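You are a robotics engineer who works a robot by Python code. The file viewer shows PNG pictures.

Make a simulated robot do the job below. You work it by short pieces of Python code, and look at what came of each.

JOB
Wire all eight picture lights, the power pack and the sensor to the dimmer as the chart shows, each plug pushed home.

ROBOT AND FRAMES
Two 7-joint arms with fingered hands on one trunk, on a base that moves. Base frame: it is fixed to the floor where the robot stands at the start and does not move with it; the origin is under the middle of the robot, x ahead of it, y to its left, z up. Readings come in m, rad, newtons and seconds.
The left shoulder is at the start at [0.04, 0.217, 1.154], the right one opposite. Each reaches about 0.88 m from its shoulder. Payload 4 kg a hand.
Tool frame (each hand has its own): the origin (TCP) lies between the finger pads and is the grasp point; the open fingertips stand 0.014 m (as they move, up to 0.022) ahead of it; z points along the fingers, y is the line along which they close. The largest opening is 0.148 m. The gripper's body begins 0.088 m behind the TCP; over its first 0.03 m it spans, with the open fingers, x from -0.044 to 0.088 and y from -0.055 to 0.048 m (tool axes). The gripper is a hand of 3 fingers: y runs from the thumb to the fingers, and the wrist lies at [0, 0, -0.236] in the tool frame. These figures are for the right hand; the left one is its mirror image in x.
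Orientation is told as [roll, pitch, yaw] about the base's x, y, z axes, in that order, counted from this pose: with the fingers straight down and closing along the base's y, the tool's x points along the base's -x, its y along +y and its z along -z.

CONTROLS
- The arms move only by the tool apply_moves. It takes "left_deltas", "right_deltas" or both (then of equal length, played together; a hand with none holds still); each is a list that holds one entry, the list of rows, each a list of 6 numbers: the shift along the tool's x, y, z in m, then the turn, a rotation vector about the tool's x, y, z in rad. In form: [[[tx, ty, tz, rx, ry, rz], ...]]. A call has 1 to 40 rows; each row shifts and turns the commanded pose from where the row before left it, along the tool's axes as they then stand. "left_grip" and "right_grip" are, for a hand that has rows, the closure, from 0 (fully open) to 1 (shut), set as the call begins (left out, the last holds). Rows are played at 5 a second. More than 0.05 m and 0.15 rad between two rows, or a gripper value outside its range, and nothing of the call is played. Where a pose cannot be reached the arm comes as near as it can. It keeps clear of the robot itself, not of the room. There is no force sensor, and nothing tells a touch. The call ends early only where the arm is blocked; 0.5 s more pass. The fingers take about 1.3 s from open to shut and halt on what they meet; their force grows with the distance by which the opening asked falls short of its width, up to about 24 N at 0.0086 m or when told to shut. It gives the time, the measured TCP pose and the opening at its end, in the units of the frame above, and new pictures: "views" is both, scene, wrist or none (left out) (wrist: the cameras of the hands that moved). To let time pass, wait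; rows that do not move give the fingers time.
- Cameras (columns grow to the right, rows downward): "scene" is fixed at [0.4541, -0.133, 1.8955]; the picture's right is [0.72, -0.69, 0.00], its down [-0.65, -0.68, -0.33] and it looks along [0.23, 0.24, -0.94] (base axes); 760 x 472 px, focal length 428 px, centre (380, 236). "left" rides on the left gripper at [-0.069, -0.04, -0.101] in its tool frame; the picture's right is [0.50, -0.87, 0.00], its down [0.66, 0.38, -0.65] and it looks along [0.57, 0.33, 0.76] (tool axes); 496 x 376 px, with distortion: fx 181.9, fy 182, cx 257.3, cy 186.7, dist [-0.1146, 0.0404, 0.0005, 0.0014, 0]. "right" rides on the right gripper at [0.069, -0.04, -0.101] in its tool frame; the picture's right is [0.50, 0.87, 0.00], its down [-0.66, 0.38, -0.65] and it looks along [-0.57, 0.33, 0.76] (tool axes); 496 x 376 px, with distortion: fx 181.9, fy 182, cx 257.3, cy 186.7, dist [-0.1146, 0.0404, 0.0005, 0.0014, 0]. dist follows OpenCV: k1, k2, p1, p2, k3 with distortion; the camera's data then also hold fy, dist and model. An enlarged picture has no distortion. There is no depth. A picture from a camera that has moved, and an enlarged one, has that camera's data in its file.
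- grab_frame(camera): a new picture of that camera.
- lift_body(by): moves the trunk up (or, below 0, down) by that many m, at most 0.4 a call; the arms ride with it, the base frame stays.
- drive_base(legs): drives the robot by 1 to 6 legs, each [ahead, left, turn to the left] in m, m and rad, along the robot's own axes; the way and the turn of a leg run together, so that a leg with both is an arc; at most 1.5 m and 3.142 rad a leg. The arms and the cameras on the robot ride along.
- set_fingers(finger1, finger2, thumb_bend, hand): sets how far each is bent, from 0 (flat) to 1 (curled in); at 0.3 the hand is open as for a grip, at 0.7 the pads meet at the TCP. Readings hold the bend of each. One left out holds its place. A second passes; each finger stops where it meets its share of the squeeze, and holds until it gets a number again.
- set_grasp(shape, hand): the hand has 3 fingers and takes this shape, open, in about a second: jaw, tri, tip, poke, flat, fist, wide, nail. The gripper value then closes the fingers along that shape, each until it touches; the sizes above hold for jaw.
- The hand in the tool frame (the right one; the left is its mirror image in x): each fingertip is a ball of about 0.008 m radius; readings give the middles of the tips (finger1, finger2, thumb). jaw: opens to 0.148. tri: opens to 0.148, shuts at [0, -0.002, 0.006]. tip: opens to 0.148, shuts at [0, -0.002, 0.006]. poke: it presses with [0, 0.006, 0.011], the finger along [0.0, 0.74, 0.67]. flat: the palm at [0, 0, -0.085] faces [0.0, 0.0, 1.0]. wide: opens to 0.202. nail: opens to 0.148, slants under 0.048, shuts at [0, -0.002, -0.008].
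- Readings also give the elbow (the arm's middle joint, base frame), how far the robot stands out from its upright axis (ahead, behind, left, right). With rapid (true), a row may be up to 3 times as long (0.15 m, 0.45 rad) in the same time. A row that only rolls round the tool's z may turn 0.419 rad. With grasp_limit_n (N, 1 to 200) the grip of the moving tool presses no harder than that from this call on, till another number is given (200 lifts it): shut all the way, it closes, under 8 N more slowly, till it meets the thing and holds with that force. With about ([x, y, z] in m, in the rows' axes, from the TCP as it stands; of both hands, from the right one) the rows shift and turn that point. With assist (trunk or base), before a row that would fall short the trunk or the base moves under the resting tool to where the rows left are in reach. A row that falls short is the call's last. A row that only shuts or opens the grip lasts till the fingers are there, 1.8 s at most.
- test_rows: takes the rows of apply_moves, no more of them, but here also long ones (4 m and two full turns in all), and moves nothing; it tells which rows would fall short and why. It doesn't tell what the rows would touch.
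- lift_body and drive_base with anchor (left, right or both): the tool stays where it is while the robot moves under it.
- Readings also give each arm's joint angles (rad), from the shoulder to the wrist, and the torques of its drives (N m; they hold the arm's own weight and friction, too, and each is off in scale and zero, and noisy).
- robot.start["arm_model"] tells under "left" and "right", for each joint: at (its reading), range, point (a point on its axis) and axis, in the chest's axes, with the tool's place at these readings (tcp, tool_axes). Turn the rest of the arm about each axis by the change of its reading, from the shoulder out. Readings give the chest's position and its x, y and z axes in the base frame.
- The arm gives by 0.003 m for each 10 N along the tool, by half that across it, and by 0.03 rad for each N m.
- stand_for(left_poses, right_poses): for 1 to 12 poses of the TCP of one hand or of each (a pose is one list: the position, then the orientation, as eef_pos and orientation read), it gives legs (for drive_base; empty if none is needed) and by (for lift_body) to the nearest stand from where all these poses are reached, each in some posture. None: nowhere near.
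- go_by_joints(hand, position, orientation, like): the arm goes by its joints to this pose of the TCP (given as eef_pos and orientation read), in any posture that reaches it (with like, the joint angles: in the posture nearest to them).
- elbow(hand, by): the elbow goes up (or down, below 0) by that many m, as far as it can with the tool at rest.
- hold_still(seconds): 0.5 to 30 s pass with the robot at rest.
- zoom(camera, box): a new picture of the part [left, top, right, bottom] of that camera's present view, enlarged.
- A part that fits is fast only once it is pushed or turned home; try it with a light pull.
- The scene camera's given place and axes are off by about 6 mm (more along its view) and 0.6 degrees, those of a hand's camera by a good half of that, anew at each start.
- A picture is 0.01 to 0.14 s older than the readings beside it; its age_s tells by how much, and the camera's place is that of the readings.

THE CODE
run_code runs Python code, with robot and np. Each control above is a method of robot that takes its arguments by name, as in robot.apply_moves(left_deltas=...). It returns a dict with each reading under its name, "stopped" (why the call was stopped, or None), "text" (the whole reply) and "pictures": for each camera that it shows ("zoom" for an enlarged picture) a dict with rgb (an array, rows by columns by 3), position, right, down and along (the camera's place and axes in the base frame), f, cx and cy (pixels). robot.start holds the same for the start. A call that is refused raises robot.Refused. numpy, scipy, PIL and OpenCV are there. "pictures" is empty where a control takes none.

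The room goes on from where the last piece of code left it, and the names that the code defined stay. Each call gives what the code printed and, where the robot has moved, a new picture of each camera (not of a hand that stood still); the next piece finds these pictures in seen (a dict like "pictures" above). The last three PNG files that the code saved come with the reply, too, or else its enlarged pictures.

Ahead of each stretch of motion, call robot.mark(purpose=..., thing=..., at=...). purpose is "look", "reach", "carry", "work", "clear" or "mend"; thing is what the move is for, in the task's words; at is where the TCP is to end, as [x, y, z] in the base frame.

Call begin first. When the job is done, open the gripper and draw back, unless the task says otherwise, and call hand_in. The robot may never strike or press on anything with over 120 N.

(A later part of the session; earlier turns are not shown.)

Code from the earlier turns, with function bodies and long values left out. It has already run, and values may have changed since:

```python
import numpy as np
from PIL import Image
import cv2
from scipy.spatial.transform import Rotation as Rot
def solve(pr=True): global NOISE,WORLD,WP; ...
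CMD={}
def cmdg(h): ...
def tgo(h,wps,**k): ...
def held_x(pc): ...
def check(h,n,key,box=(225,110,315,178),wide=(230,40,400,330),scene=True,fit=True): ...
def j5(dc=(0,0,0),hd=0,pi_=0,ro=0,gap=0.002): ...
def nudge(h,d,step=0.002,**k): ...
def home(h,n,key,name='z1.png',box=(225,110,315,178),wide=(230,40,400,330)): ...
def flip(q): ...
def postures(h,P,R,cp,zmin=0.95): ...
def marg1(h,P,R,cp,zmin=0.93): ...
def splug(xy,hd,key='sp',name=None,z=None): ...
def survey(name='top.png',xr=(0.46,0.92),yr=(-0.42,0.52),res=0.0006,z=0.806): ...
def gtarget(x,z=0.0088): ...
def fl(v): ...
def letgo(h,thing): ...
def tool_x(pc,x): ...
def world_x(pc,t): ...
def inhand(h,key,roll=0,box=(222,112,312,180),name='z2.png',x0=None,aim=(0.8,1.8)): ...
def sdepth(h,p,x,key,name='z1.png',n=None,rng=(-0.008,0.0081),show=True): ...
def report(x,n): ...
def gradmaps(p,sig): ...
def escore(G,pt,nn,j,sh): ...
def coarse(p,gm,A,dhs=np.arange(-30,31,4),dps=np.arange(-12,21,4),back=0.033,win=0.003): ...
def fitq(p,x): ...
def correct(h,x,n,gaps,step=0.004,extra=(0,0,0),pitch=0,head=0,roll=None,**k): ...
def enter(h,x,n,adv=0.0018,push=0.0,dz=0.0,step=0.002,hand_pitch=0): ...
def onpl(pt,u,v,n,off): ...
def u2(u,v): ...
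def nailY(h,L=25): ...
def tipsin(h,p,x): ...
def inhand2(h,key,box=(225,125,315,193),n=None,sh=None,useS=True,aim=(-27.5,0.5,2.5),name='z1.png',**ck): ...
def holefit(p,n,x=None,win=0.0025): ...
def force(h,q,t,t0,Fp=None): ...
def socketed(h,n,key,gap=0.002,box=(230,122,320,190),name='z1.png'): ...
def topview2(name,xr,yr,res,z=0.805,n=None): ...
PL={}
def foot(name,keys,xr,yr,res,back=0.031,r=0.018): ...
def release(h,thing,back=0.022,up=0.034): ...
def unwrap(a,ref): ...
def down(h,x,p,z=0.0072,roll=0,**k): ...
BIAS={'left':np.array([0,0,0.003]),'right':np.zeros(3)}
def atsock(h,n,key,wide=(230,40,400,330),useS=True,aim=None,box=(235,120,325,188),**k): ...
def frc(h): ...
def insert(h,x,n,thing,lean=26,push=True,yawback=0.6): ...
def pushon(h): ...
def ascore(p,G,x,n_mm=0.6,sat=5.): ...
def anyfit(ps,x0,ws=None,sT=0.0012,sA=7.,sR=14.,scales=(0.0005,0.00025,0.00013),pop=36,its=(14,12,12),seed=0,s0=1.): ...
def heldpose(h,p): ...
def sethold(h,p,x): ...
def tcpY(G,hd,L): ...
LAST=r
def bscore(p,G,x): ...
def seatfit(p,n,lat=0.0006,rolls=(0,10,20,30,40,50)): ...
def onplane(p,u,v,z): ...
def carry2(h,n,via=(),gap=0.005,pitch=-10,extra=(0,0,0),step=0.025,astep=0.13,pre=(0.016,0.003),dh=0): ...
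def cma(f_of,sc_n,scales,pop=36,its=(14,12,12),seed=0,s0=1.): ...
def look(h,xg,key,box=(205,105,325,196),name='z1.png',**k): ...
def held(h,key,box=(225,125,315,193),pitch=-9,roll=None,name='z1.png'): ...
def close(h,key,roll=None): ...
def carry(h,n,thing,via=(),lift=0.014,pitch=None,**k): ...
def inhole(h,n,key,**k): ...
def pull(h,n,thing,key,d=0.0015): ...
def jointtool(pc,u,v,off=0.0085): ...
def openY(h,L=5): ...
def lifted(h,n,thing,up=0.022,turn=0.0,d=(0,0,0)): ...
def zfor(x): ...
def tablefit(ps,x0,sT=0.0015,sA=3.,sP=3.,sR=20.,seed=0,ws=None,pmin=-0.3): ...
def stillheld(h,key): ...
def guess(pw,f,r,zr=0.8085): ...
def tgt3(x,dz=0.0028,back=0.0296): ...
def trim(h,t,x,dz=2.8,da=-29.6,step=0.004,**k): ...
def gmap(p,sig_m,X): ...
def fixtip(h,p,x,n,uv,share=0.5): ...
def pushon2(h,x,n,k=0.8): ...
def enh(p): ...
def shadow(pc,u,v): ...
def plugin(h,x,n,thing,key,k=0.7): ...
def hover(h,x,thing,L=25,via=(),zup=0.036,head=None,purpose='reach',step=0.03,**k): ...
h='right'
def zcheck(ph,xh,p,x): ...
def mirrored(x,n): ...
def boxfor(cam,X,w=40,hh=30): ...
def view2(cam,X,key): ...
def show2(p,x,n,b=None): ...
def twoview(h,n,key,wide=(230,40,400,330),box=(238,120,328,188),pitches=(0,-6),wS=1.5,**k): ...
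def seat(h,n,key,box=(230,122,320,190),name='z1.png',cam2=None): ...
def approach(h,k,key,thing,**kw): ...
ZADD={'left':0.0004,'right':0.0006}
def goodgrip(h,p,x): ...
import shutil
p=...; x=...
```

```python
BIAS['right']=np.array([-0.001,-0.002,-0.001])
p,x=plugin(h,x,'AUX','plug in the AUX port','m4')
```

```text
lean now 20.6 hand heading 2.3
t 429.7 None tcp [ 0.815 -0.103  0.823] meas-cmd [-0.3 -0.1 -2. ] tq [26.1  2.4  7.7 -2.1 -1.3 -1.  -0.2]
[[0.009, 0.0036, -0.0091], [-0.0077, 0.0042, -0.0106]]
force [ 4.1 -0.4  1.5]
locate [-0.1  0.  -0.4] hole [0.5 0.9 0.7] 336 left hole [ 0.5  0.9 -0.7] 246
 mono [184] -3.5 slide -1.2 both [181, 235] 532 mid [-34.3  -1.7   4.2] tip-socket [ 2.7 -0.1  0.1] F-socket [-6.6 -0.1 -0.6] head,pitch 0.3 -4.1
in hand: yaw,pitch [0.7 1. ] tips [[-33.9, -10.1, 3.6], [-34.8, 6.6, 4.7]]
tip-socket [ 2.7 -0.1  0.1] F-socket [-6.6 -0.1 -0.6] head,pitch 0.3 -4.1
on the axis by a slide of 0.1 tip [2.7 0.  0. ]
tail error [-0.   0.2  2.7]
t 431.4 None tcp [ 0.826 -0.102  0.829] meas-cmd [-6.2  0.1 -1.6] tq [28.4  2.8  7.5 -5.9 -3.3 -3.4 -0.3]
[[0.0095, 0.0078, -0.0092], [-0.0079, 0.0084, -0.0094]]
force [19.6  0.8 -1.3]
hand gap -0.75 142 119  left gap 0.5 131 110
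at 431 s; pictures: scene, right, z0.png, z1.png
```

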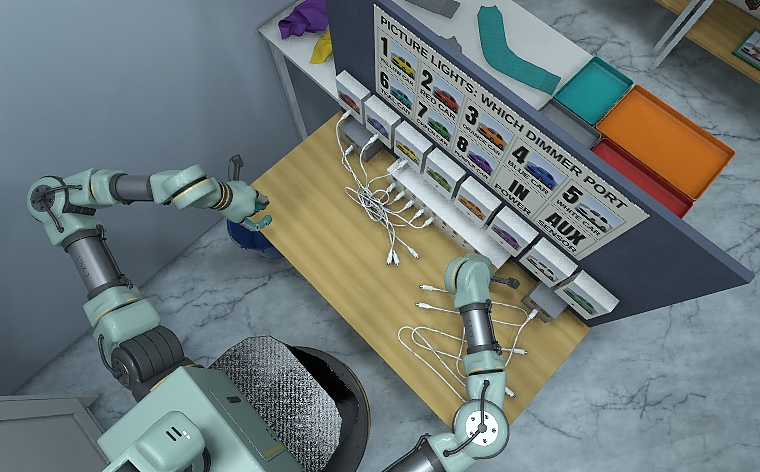

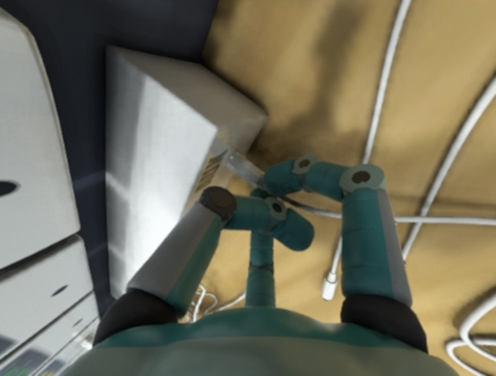

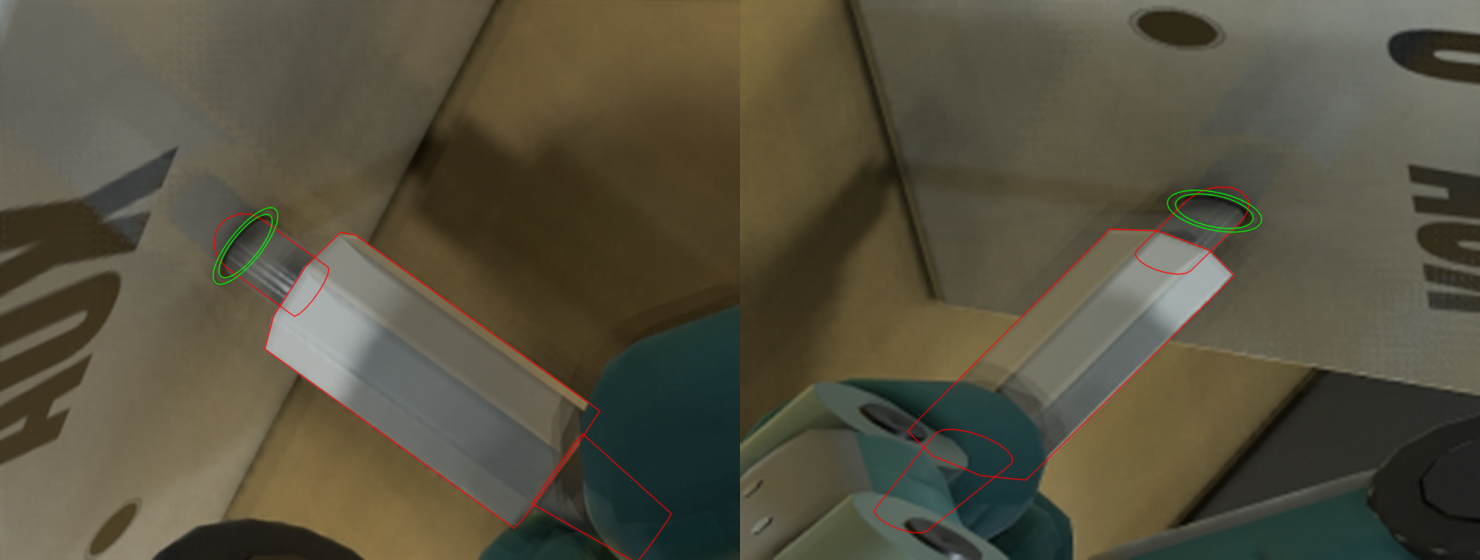

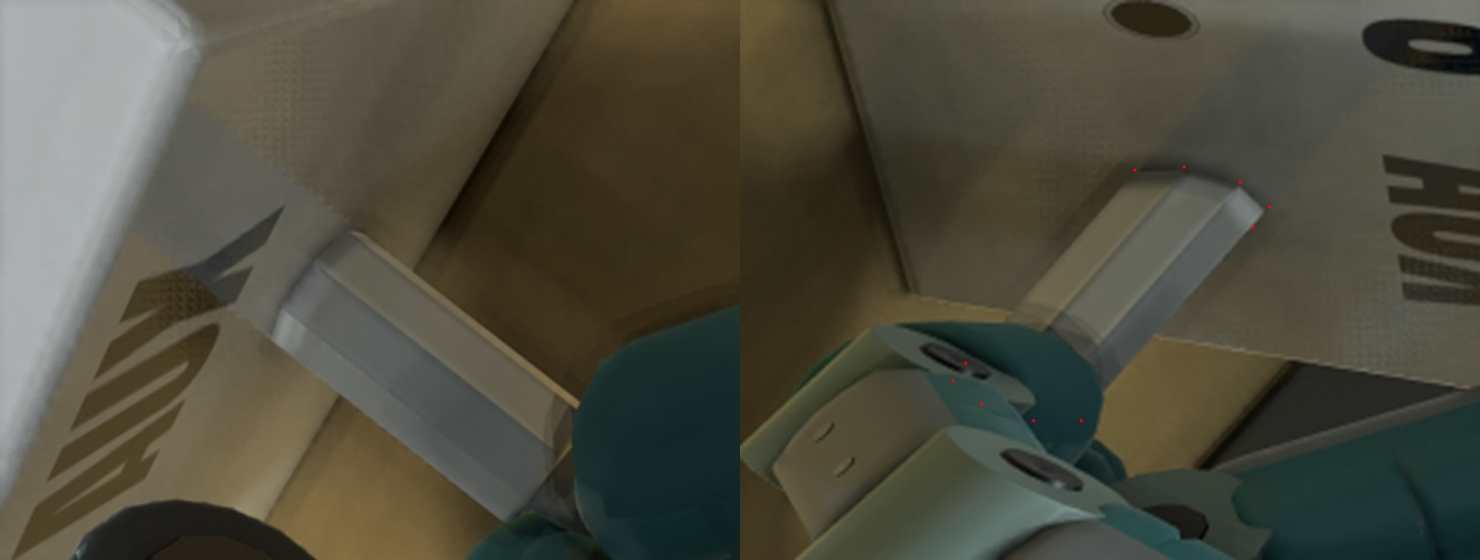

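```python
_=pull(h,'AUX','plug in the AUX port','m5')
for k in('G1','G2'):PL[k],im=splug(PL[k][:2],PL[k][3],key='sp'+k)
foot('top.png',['G1','G2'],(0.54,0.86),(-0.40,0.04),0.0004,back=0.030,r=0.015)
```

```text
t 432.6 None tcp [ 0.82  -0.102  0.825] meas-cmd [ 2.9  0.1 -1.1] tq [24.7  0.8  6.2  0.2 -0.1  0.4 -0.2]
force [-4.6 -1.3  1.6]
hand gap 0.25 140 114  left gap -1.75 158 97
scene plug [0.697, -0.0282, 0.8074, 125.2969, 0.0, -16.6733] (0.55, [142])
scene plug [0.6574, -0.0535, 0.8074, 123.5764, 0.0, -5.9367] (0.52, [145])
at 433 s; pictures: scene, right, z1.png, top.png
```

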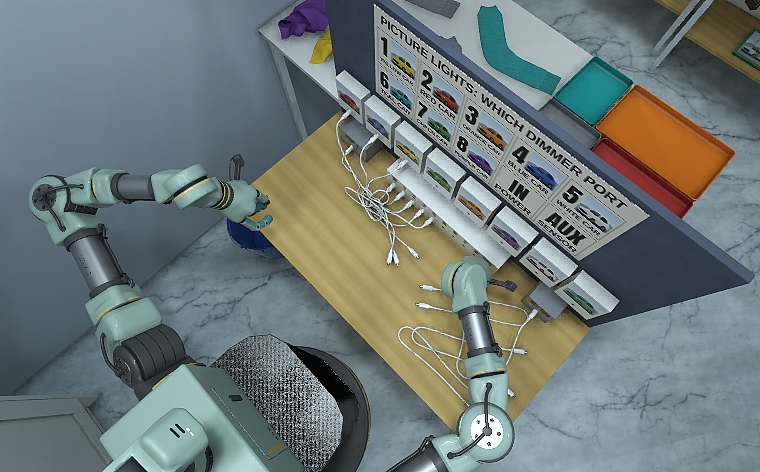

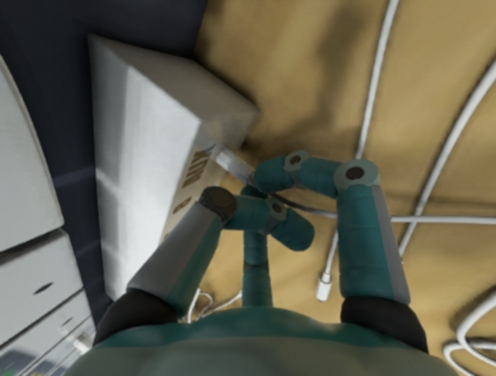

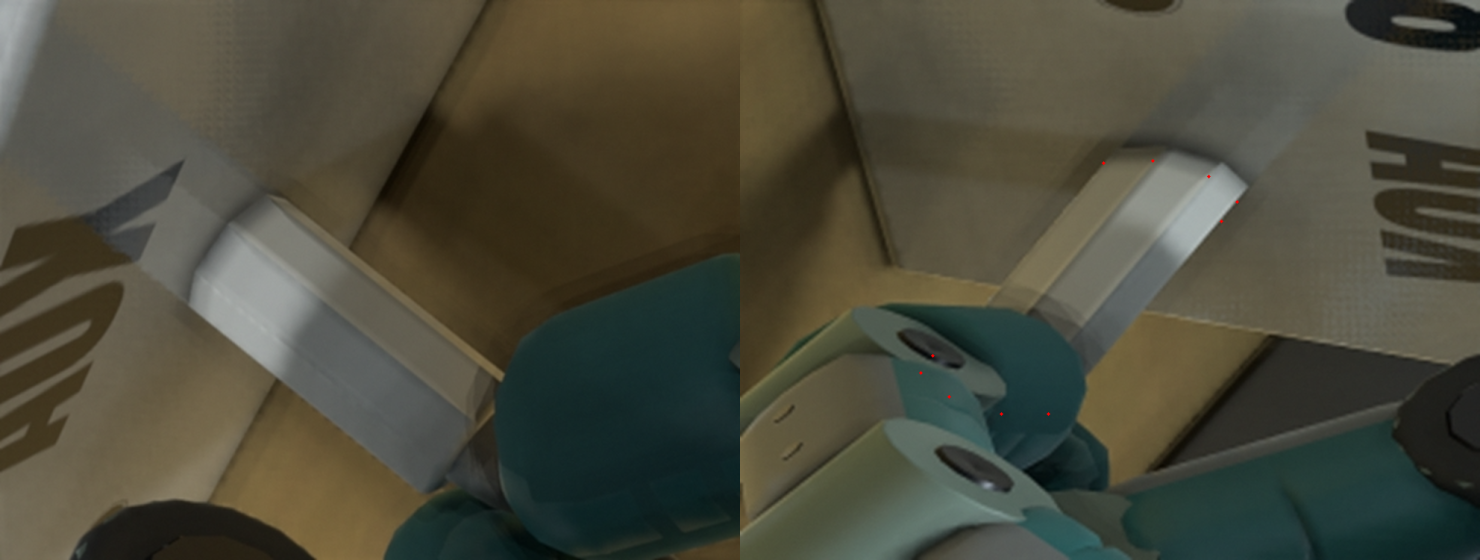

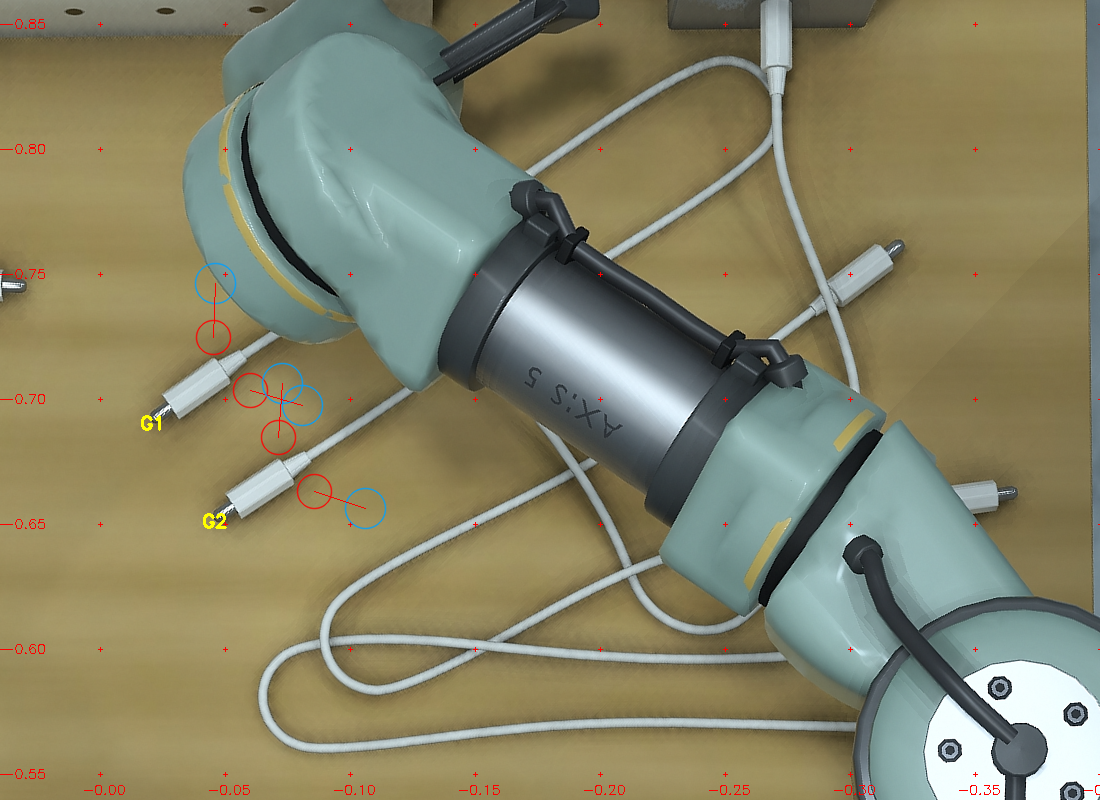

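```python
ZADD['right']=0.0002
r=release(h,'plug in the AUX port')
p,x,t=approach(h,'G1','n1','plug for port 8',via=[(np.array([0.755,-0.08,0.872]),50,0,0,0.03)])
_=seat(None,'AUX','n1r',name='z2.png')
```

```text
bend [0.65, 0.64, 1.0] r [0.02  0.02  0.028] z [ 0.005  0.006 -0.04 ] pair dist 0.0508
t 438.9 right stop None G [ 0.717 -0.054  0.845] hpr [125.    0.1   0.2] meas-cmd mm [ 0.7  1.3 -0.7] [-0.25  0.13  0.23] q [ 1.64  0.26 -1.74  0.94 -1.54  1.77 -2.1 ] tq [25.4  0.5  5.2 -1.2  0.   0.4 -0.3]
bend [0.71, 0.71, 0.98] r [0.015 0.016 0.025] z [-0.008 -0.008 -0.035] pair dist 0.0348
elbow [0.5318, -0.2801, 1.0764]
hand plug [0.6972, -0.0299, 0.8074, 125.0369, -0.3, -20.999] [[207], [207]] vs guess [ 0.2 -1.7  0.  -0.3 -0.3 -0. ]
tips in plug frame [[-31.8, -15.1, 36.8], [-31.9, 11.9, 37.0]]
t 441.7 right stop None G [ 0.716 -0.054  0.81 ] hpr [125.4   0.1  -0.1] meas-cmd mm [ 2.1  0.3 -1.4] [0.17 0.34 0.14] q [ 1.58  0.26 -1.74  0.96 -1.55  1.7  -2.08] tq [25.   1.4  4.7 -1.5  0.   0.3 -0.2]
force [ 0.1  0.6 -0.7] [[0.0135, 0.0076, -0.0079], [-0.0135, 0.0077, -0.008]]
hand plug [0.6984, -0.0303, 0.8074, 124.7788, -0.3, -16.3028] [[215], [215]] vs guess [ 1.2 -0.3  0.  -0.3  0.   0. ]
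tips in plug frame [[-29.2, -13.3, 1.8], [-29.6, 13.7, 1.8]]
scene gap -2.0 0 0
at 442 s; pictures: scene, right, z0.png, z1.png, z2.png
```

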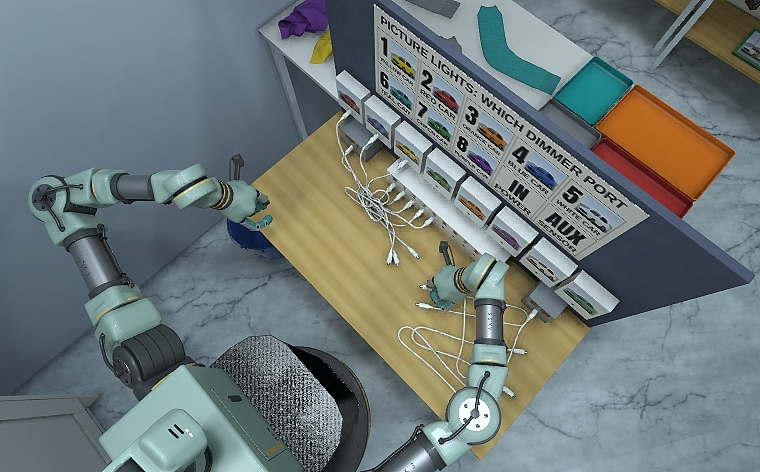

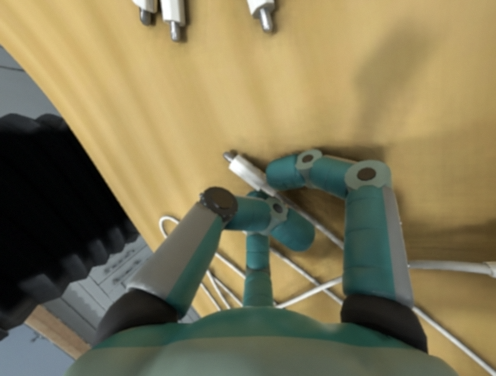

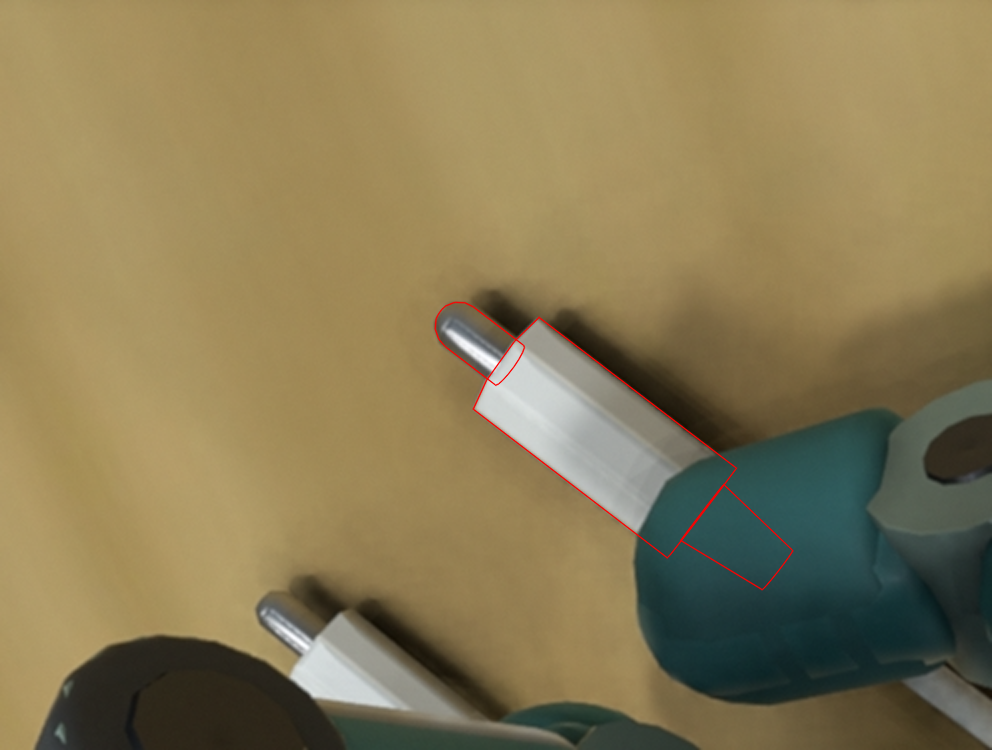

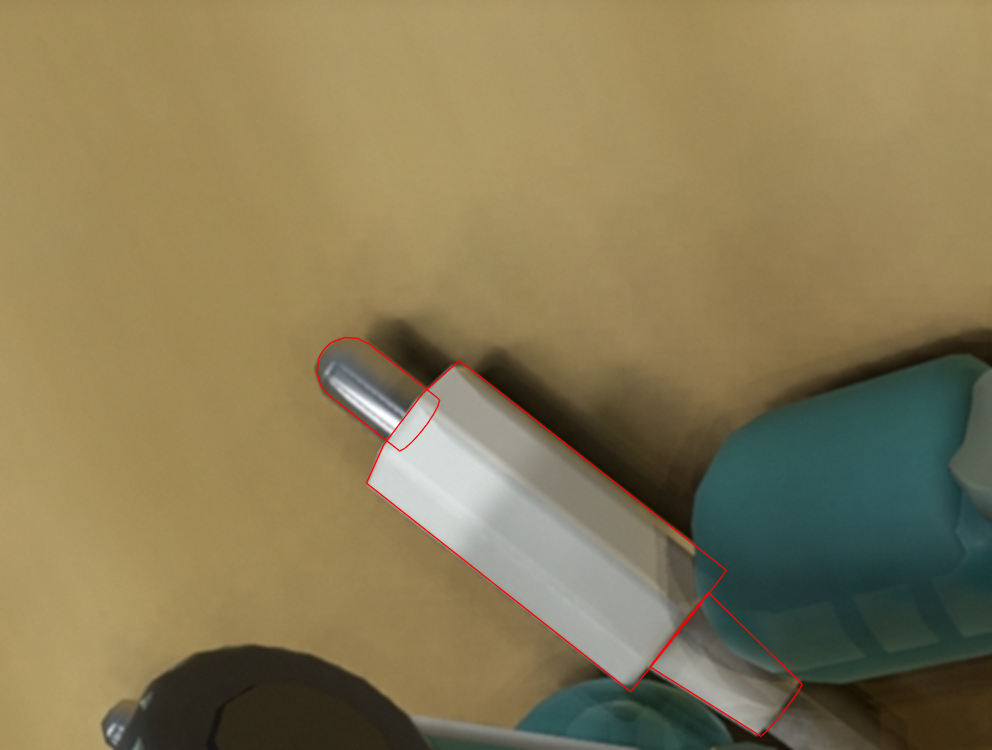

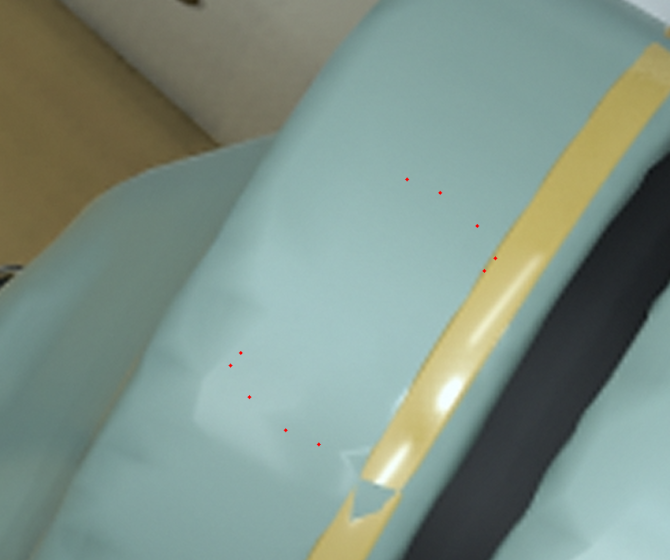

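```python
def grab(h,x,t,key):
    m=t.mean(0)
    if not(2.3<m[2]<3.9 and abs(m[1])<1.5 and -31<m[0]<-28.6):
        r=trim(h,t,x,dz=2.9,da=-29.9);p,x=look(h,x,key+'t',box=(215,115,325,198),name=None);t=tipsin(h,p,x)
        if not 2.0<t[:,2].mean()<4.1:print('not closed');return False,p,x
    p,x=close(h,key,roll=x[5]);shutil.move('z1.png','z0.png');return goodgrip(h,p,x),p,x
ok,p,x=grab(h,x,t,'n2')
if ok:
    r=carry(h,'8','purple light cable to dimmer port 8',via=[((0.74,-0.025,0.848),80),((0.79,-0.052,0.845),25)],gap=0.006,pitch=min(cmdg(h)[1][1]+2,0),pre=(0.012,0.003));frc(h)
    p,x=twoview(h,'8','n3')
```

```text
trim [-0.5 -0.2  1.1]
t 442.5 right stop None G [ 0.717 -0.054  0.811] hpr [125.4   0.1  -0.1] meas-cmd mm [ 2.1  0.4 -1.5] [0.17 0.34 0.14] q [ 1.58  0.26 -1.74  0.96 -1.55  1.71 -2.08] tq [25.6  0.9  5.7 -0.9 -0.   0.2 -0.2]
hand plug [0.6986, -0.03, 0.8074, 124.9777, -0.3, -16.3302] [[216], [216]] vs guess [ 0.2  0.2  0.   0.2  0.  -0. ]
tips in plug frame [[-29.8, -14.0, 2.5], [-30.1, 13.0, 2.5]]
bend [0.75, 0.75, 1.0] r [0.01  0.008 0.028] z [-0.01  -0.01  -0.039] pair dist 0.0402
[[0.0097, 0.0015, -0.0103], [-0.008, 0.0015, -0.0103]] tip distance 17.7
score [[245], [242]] slide -1.9 in hand: yaw,pitch [ -0.3 -11.8] tips [[-32.1, -10.8, 5.3], [-32.2, 6.9, 5.3]]
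good grip True
t 448.5 right stop None G [ 0.831 -0.067  0.828] hpr [  0.6 -10.2  -0.4] meas-cmd mm [-0.1 -0.2  0.5] [-0.04 -0.17 -0.36] q [ 1.63  0.26 -1.74  1.26 -2.25  1.45  0.64] tq [23.8  1.2  6.5 -1.2 -0.7 -0.2 -0.1]
[[0.0097, 0.0015, -0.0103], [-0.0084, 0.0027, -0.0094]] tip distance 18.2 elbow [0.5287, -0.281, 1.0699]
force [ 3.6  0.9 -1.1]
locate [ 0.4  0.6 -0.3] hole [-0.  -0.1 -0.1] 613 left hole [ 0.2  0.6 -0.4] 583
 mono [210] -13.8 slide -0.8 both [204, 276] 618 mid [-32.4  -1.5   4.6] tip-socket [-7.2 -0.5  1.5] F-socket [-16.3  -0.7  -0.6] head,pitch 1.4 -13.1
 mono [212] -14.1 slide -0.8 both [205, 275] 617 mid [-32.4  -1.5   4.6] tip-socket [-7.2 -0.5  1.5] F-socket [-16.2  -0.7  -0.6] head,pitch 1.4 -13.1
in hand: yaw,pitch [  1.2 -14.8] tips [[-32.0, -10.6, 5.3], [-32.7, 7.5, 4.0]]
tip-socket [-7.2 -0.5  1.5] F-socket [-16.3  -0.7  -0.6] head,pitch 1.4 -13.1
at 449 s; pictures: scene, right, z0.png, z1.png
```

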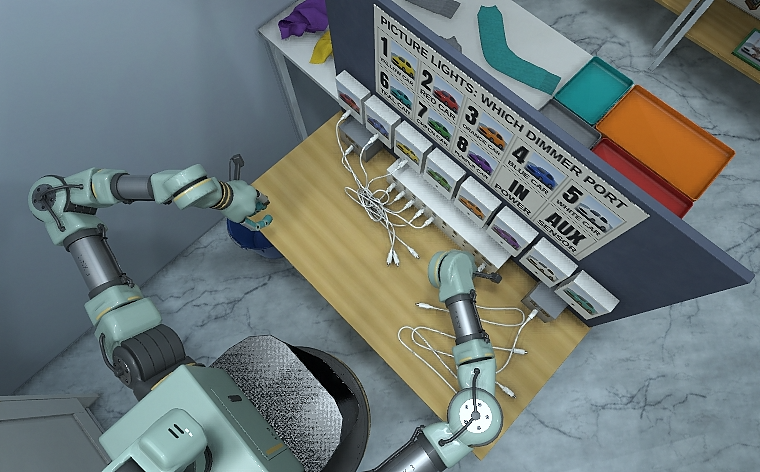

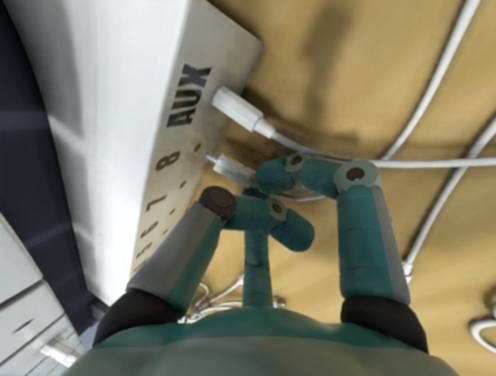

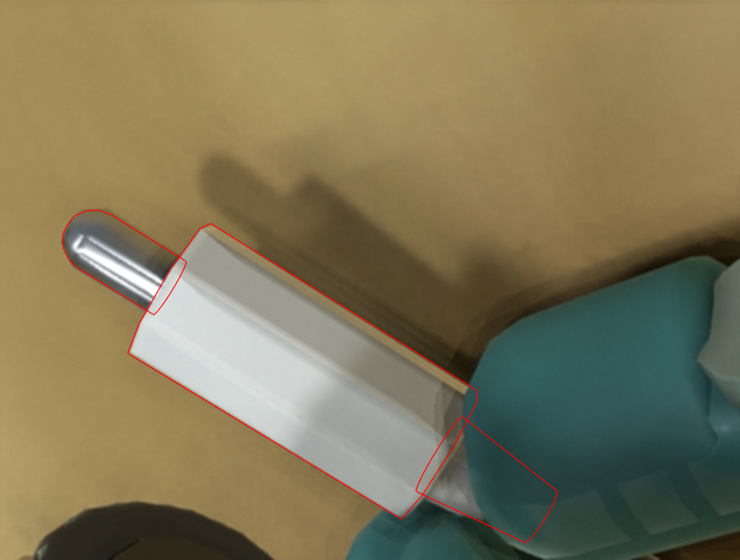

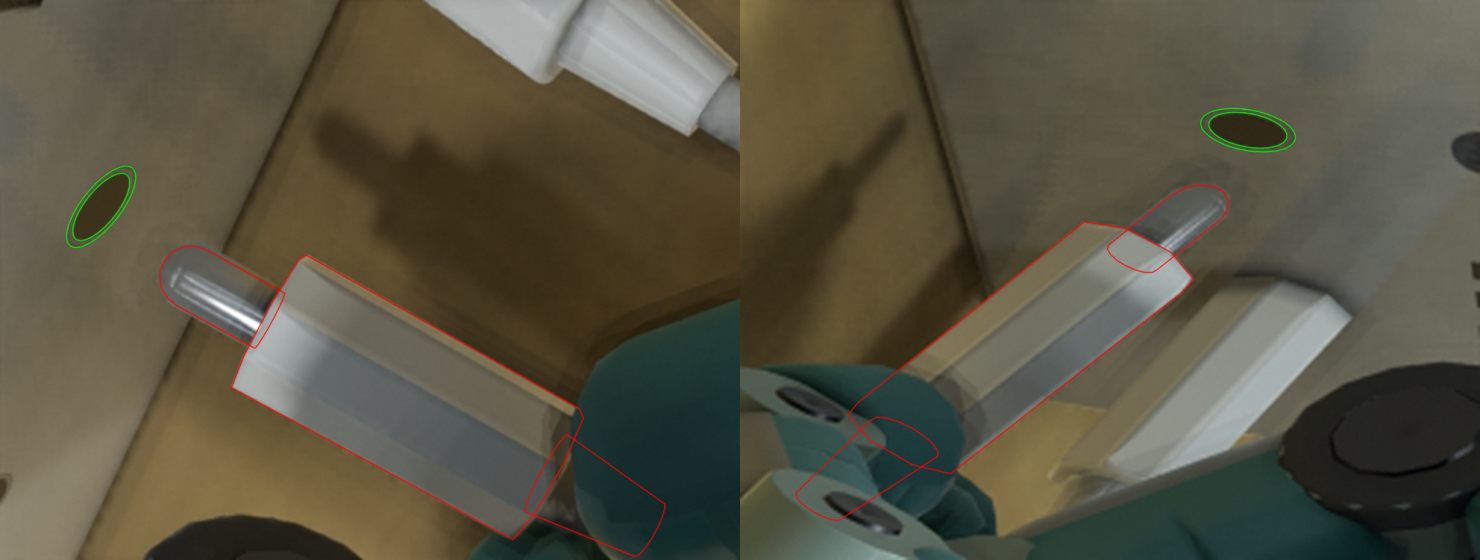

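```python
p,x=plugin(h,x,'8','plug in dimmer port 8','n4')
```

```text
lean now 23.4 hand heading 0.3
t 450.9 None tcp [ 0.815 -0.066  0.825] meas-cmd [-0.9  0.6 -1.2] tq [26.7  1.4  7.2 -2.2 -1.4 -0.9 -0.3]
[[0.0088, 0.0053, -0.0107], [-0.0082, 0.0045, -0.0104]]
force [2.9 0.2 2.8]
locate [ 0.1 -0.3 -0.9] hole [0.6 0.8 0.6] 381 left hole [ 0.3  0.7 -0.5] 213
 mono [191] -2.3 slide -1.2 both [188, 222] 518 mid [-34.4  -0.7   4.9] tip-socket [2.8 0.1 0. ] F-socket [-6.5  0.1 -0.5] head,pitch 0.3 -3.2
in hand: yaw,pitch [ 1.  -2.7] tips [[-35.0, -9.1, 4.9], [-33.9, 7.8, 4.8]]
tip-socket [2.8 0.1 0. ] F-socket [-6.5  0.1 -0.5] head,pitch 0.3 -3.2
on the axis by a slide of -0.1 tip [2.8 0.1 0.1]
tail error [-0.   0.2  2.1]
t 452.7 None tcp [ 0.825 -0.065  0.831] meas-cmd [-7.6  0.9 -0.9] tq [29.8  2.2  7.5 -5.1 -3.2 -3.4 -0.3]
[[0.0102, 0.0086, -0.0091], [-0.0074, 0.0087, -0.0091]]
force [17.1  2.6  1.7]
hand gap -0.25 150 125  left gap -1.0 134 101
at 453 s; pictures: scene, right, z0.png, z1.png
```

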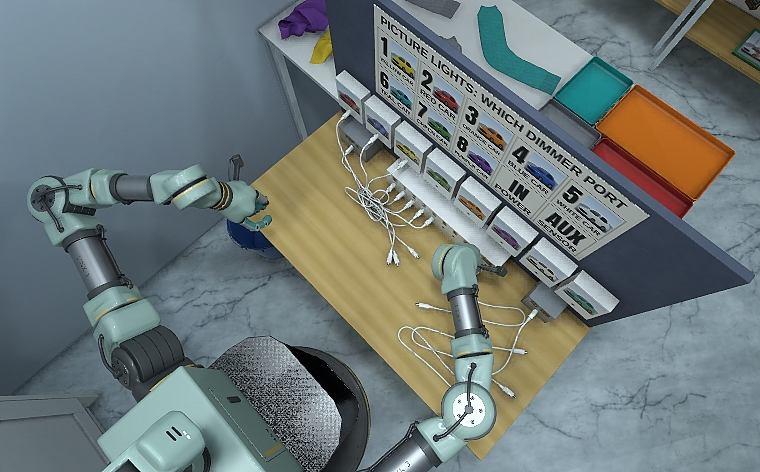

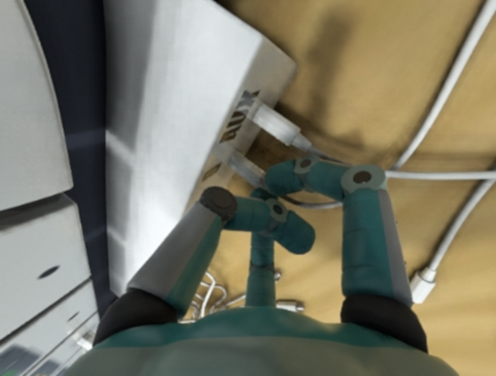

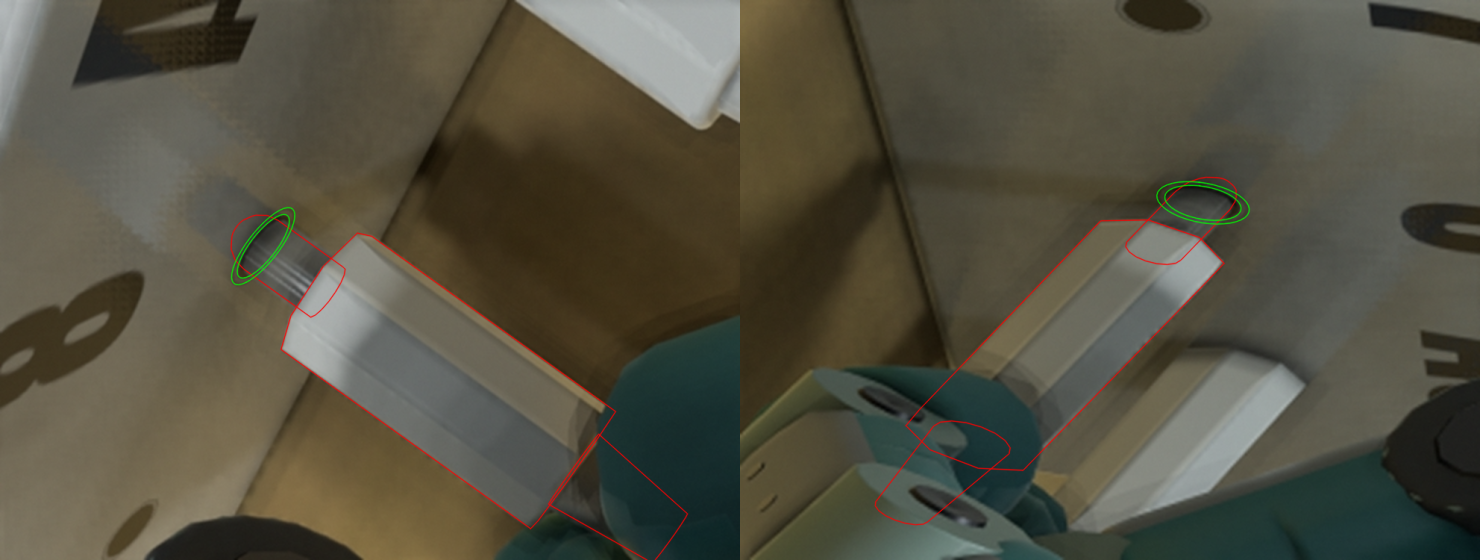

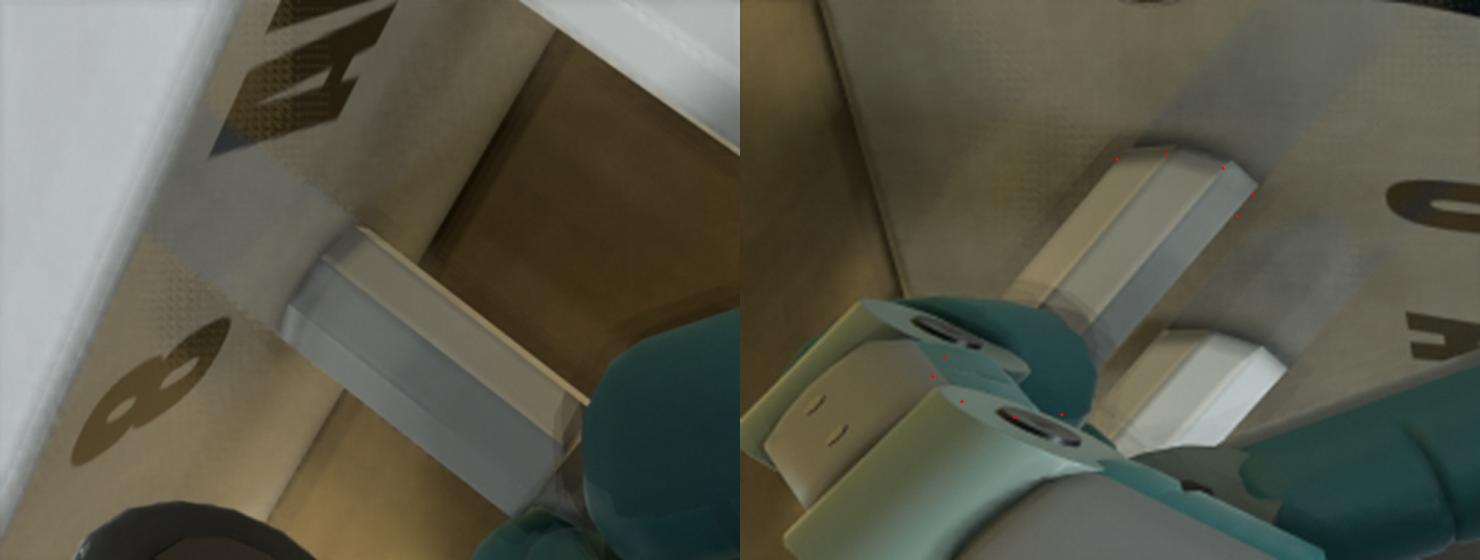

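```python
_=pull(h,'8','plug in dimmer port 8','n5')
PL['G2'],im=splug(PL['G2'][:2],PL['G2'][3],key='spG2')
foot('top.png',['G2'],(0.54,0.86),(-0.40,0.04),0.0004,back=0.030,r=0.015)
c=robot.grab_frame(camera='left')['pictures']['left'];Rc=np.stack([c['right'],c['down'],c['along']])
for n in('5','6','7','orange','purple','white','teal'):
    Y=Rc@(WORLD[n]-c['position']);print(n,cv2.projectPoints(Y[None].astype(float),np.zeros(3),np.zeros(3),np.array([[c['f'],0,c['cx']],[0,c['fy'],c['cy']],[0,0,1.]]),np.array(c['dist'],float))[0].ravel().round())
Image.fromarray(c['rgb']).resize((992,752)).save('z2.png')
```

```text
t 453.8 None tcp [ 0.82  -0.067  0.826] meas-cmd [ 2.3 -0.5 -1.7] tq [25.8  1.8  6.4 -0.4 -0.2  0.4 -0.2]
force [-5.6 -1.6  3.8]
hand gap -0.25 157 120  left gap 0.25 135 104
scene plug [0.6575, -0.0535, 0.8074, 123.7185, 0.0, -15.4181] (0.56, [149])
5 [446.  99.]
6 [448. 111.]
7 [450. 121.]
orange [579.  81.]
purple [556. 127.]
white [544. 156.]
teal [536. 178.]
at 454 s; pictures: scene, right, z1.png, top.png, z2.png
```

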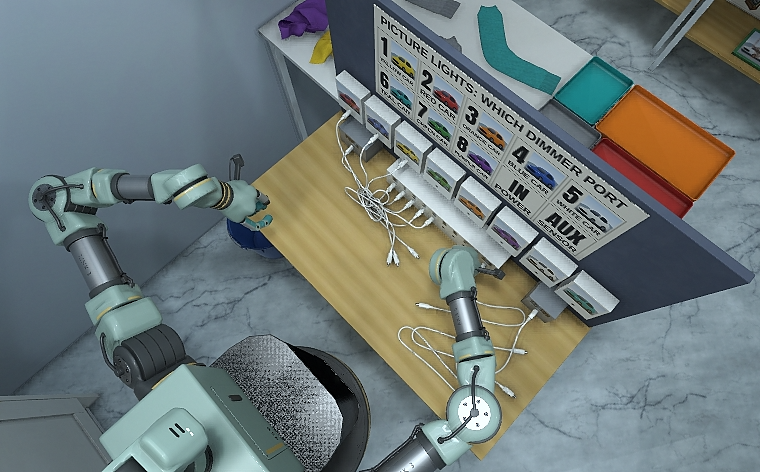

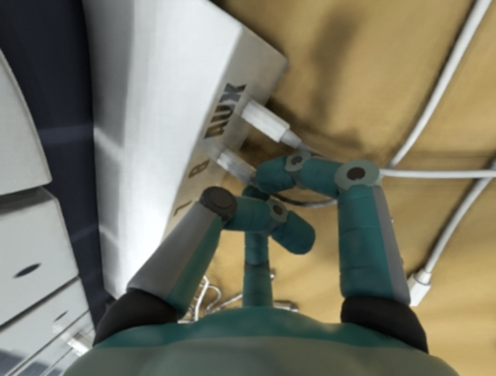

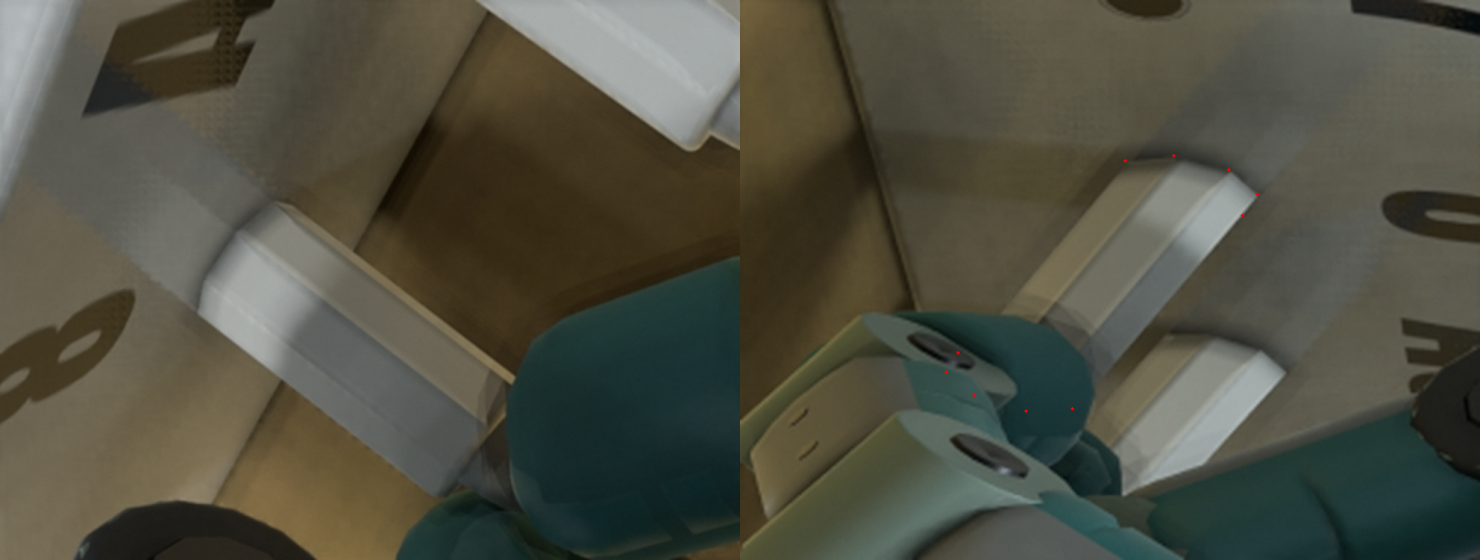

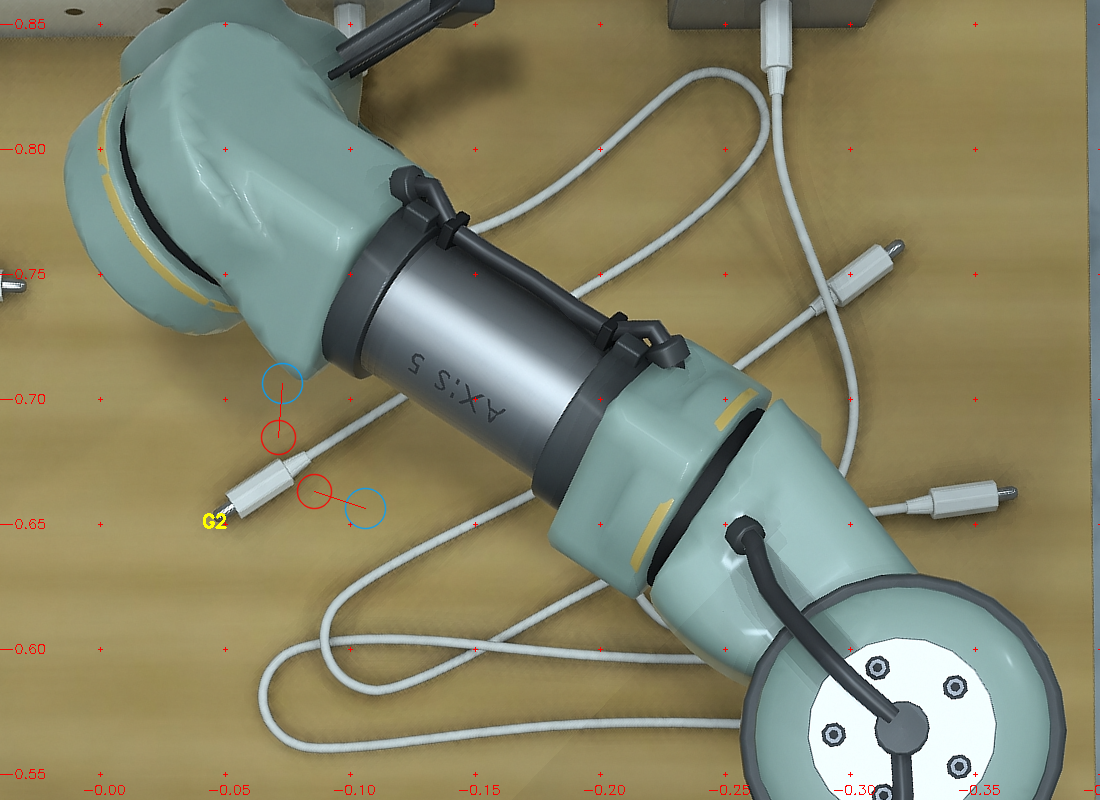

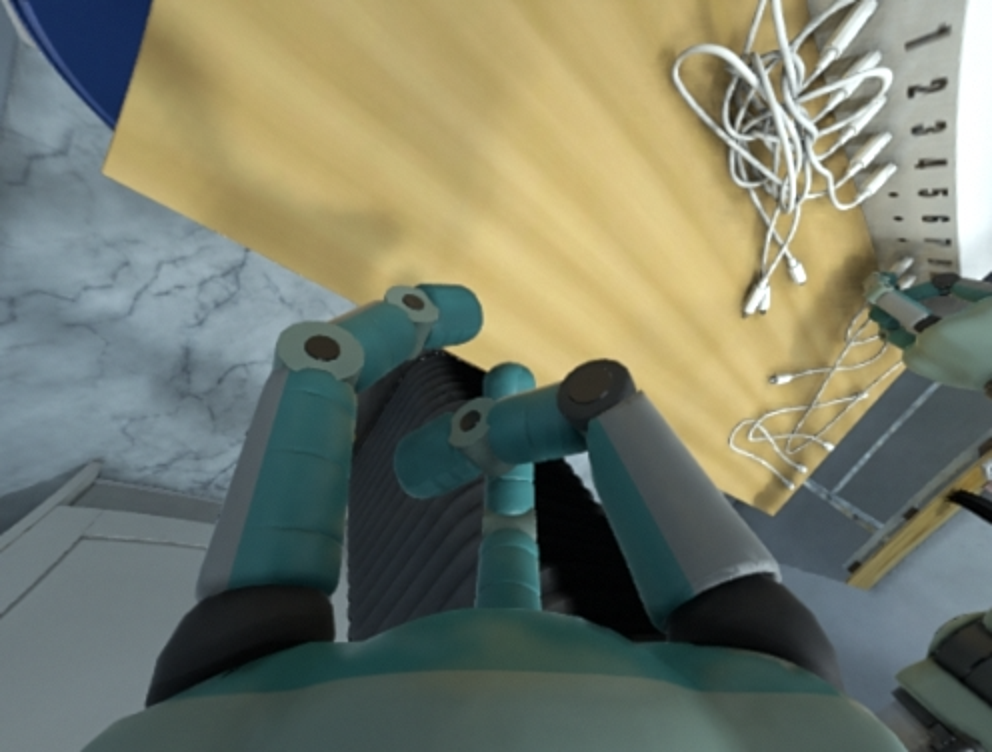

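```python
P,R=CMD['left'];robot.mark(purpose='look',thing='sockets of the right-hand lights',at=fl(P))
r=tgo('left',[(P,Rot.from_rotvec(np.radians(12)*np.array(c['down'])).as_matrix()@R,0.02)],astep=0.08)
r=release(h,'plug in dimmer port 8');ZADD['right']=0.0005
p,x,t=approach(h,'G2','o1','other plug of the purple light cable',via=[(np.array([0.74,-0.07,0.872]),50,0,0,0.03)])
print([np.round(boxfor('left',WORLD[n])) for n in('orange','purple','white','teal')])
_=seat(None,'8','o1r',name='z2.png')
```

```text
t 455.0 None tcp [0.538 0.356 0.933] meas-cmd [-1.6  0.1 -2. ] tq [ 5.  -8.1  6.  -1.8 -0.1 -0.6  0.1]
bend [0.65, 0.64, 1.0] r [0.018 0.019 0.028] z [ 0.005  0.006 -0.04 ] pair dist 0.0514
t 461.3 right stop None G [ 0.677 -0.08   0.845] hpr [123.7   0.1  -0.1] meas-cmd mm [ 0.4  1.8 -0.8] [ 0.01  0.13 -0.11] q [ 1.65  0.43 -1.72  1.27 -1.54  1.66 -1.89] tq [24.2 -0.2  6.  -1.2 -0.   0.3 -0.3]
bend [0.71, 0.71, 0.98] r [0.016 0.015 0.026] z [-0.008 -0.008 -0.036] pair dist 0.0357
elbow [0.5125, -0.341, 1.077]
hand plug [0.6571, -0.055, 0.8074, 123.5203, -0.3, -21.2067] [[205], [205]] vs guess [-0.3 -1.5  0.  -0.2 -0.3 -0. ]
tips in plug frame [[-32.3, -15.1, 36.6], [-31.8, 11.3, 36.3]]
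t 464.1 right stop None G [ 0.674 -0.081  0.812] hpr [123.6   0.1  -0.1] meas-cmd mm [ 0.4 -0.6  0.2] [ 0.03  0.26 -0.14] q [ 1.59  0.43 -1.72  1.28 -1.56  1.6  -1.86] tq [23.5  0.7  6.4 -0.7 -0.   0.2 -0.3]
force [-0.4  0.9 -0.2] [[0.0132, 0.0082, -0.0082], [-0.0132, 0.0079, -0.0077]]
hand plug [0.6562, -0.0561, 0.8074, 123.4842, -0.3, -18.7593] [[217], [217]] vs guess [-1.  -1.2  0.  -0.   0.   0. ]
tips in plug frame [[-29.9, -13.2, 3.1], [-29.5, 13.2, 2.8]]
[array([423.,  98., 475., 137.]), array([420., 128., 465., 162.]), array([419., 150., 458., 180.]), array([418., 166., 453., 193.])]
scene gap 0.25 156 132
at 464 s; pictures: scene, right, left, z0.png, z1.png, z2.png
```

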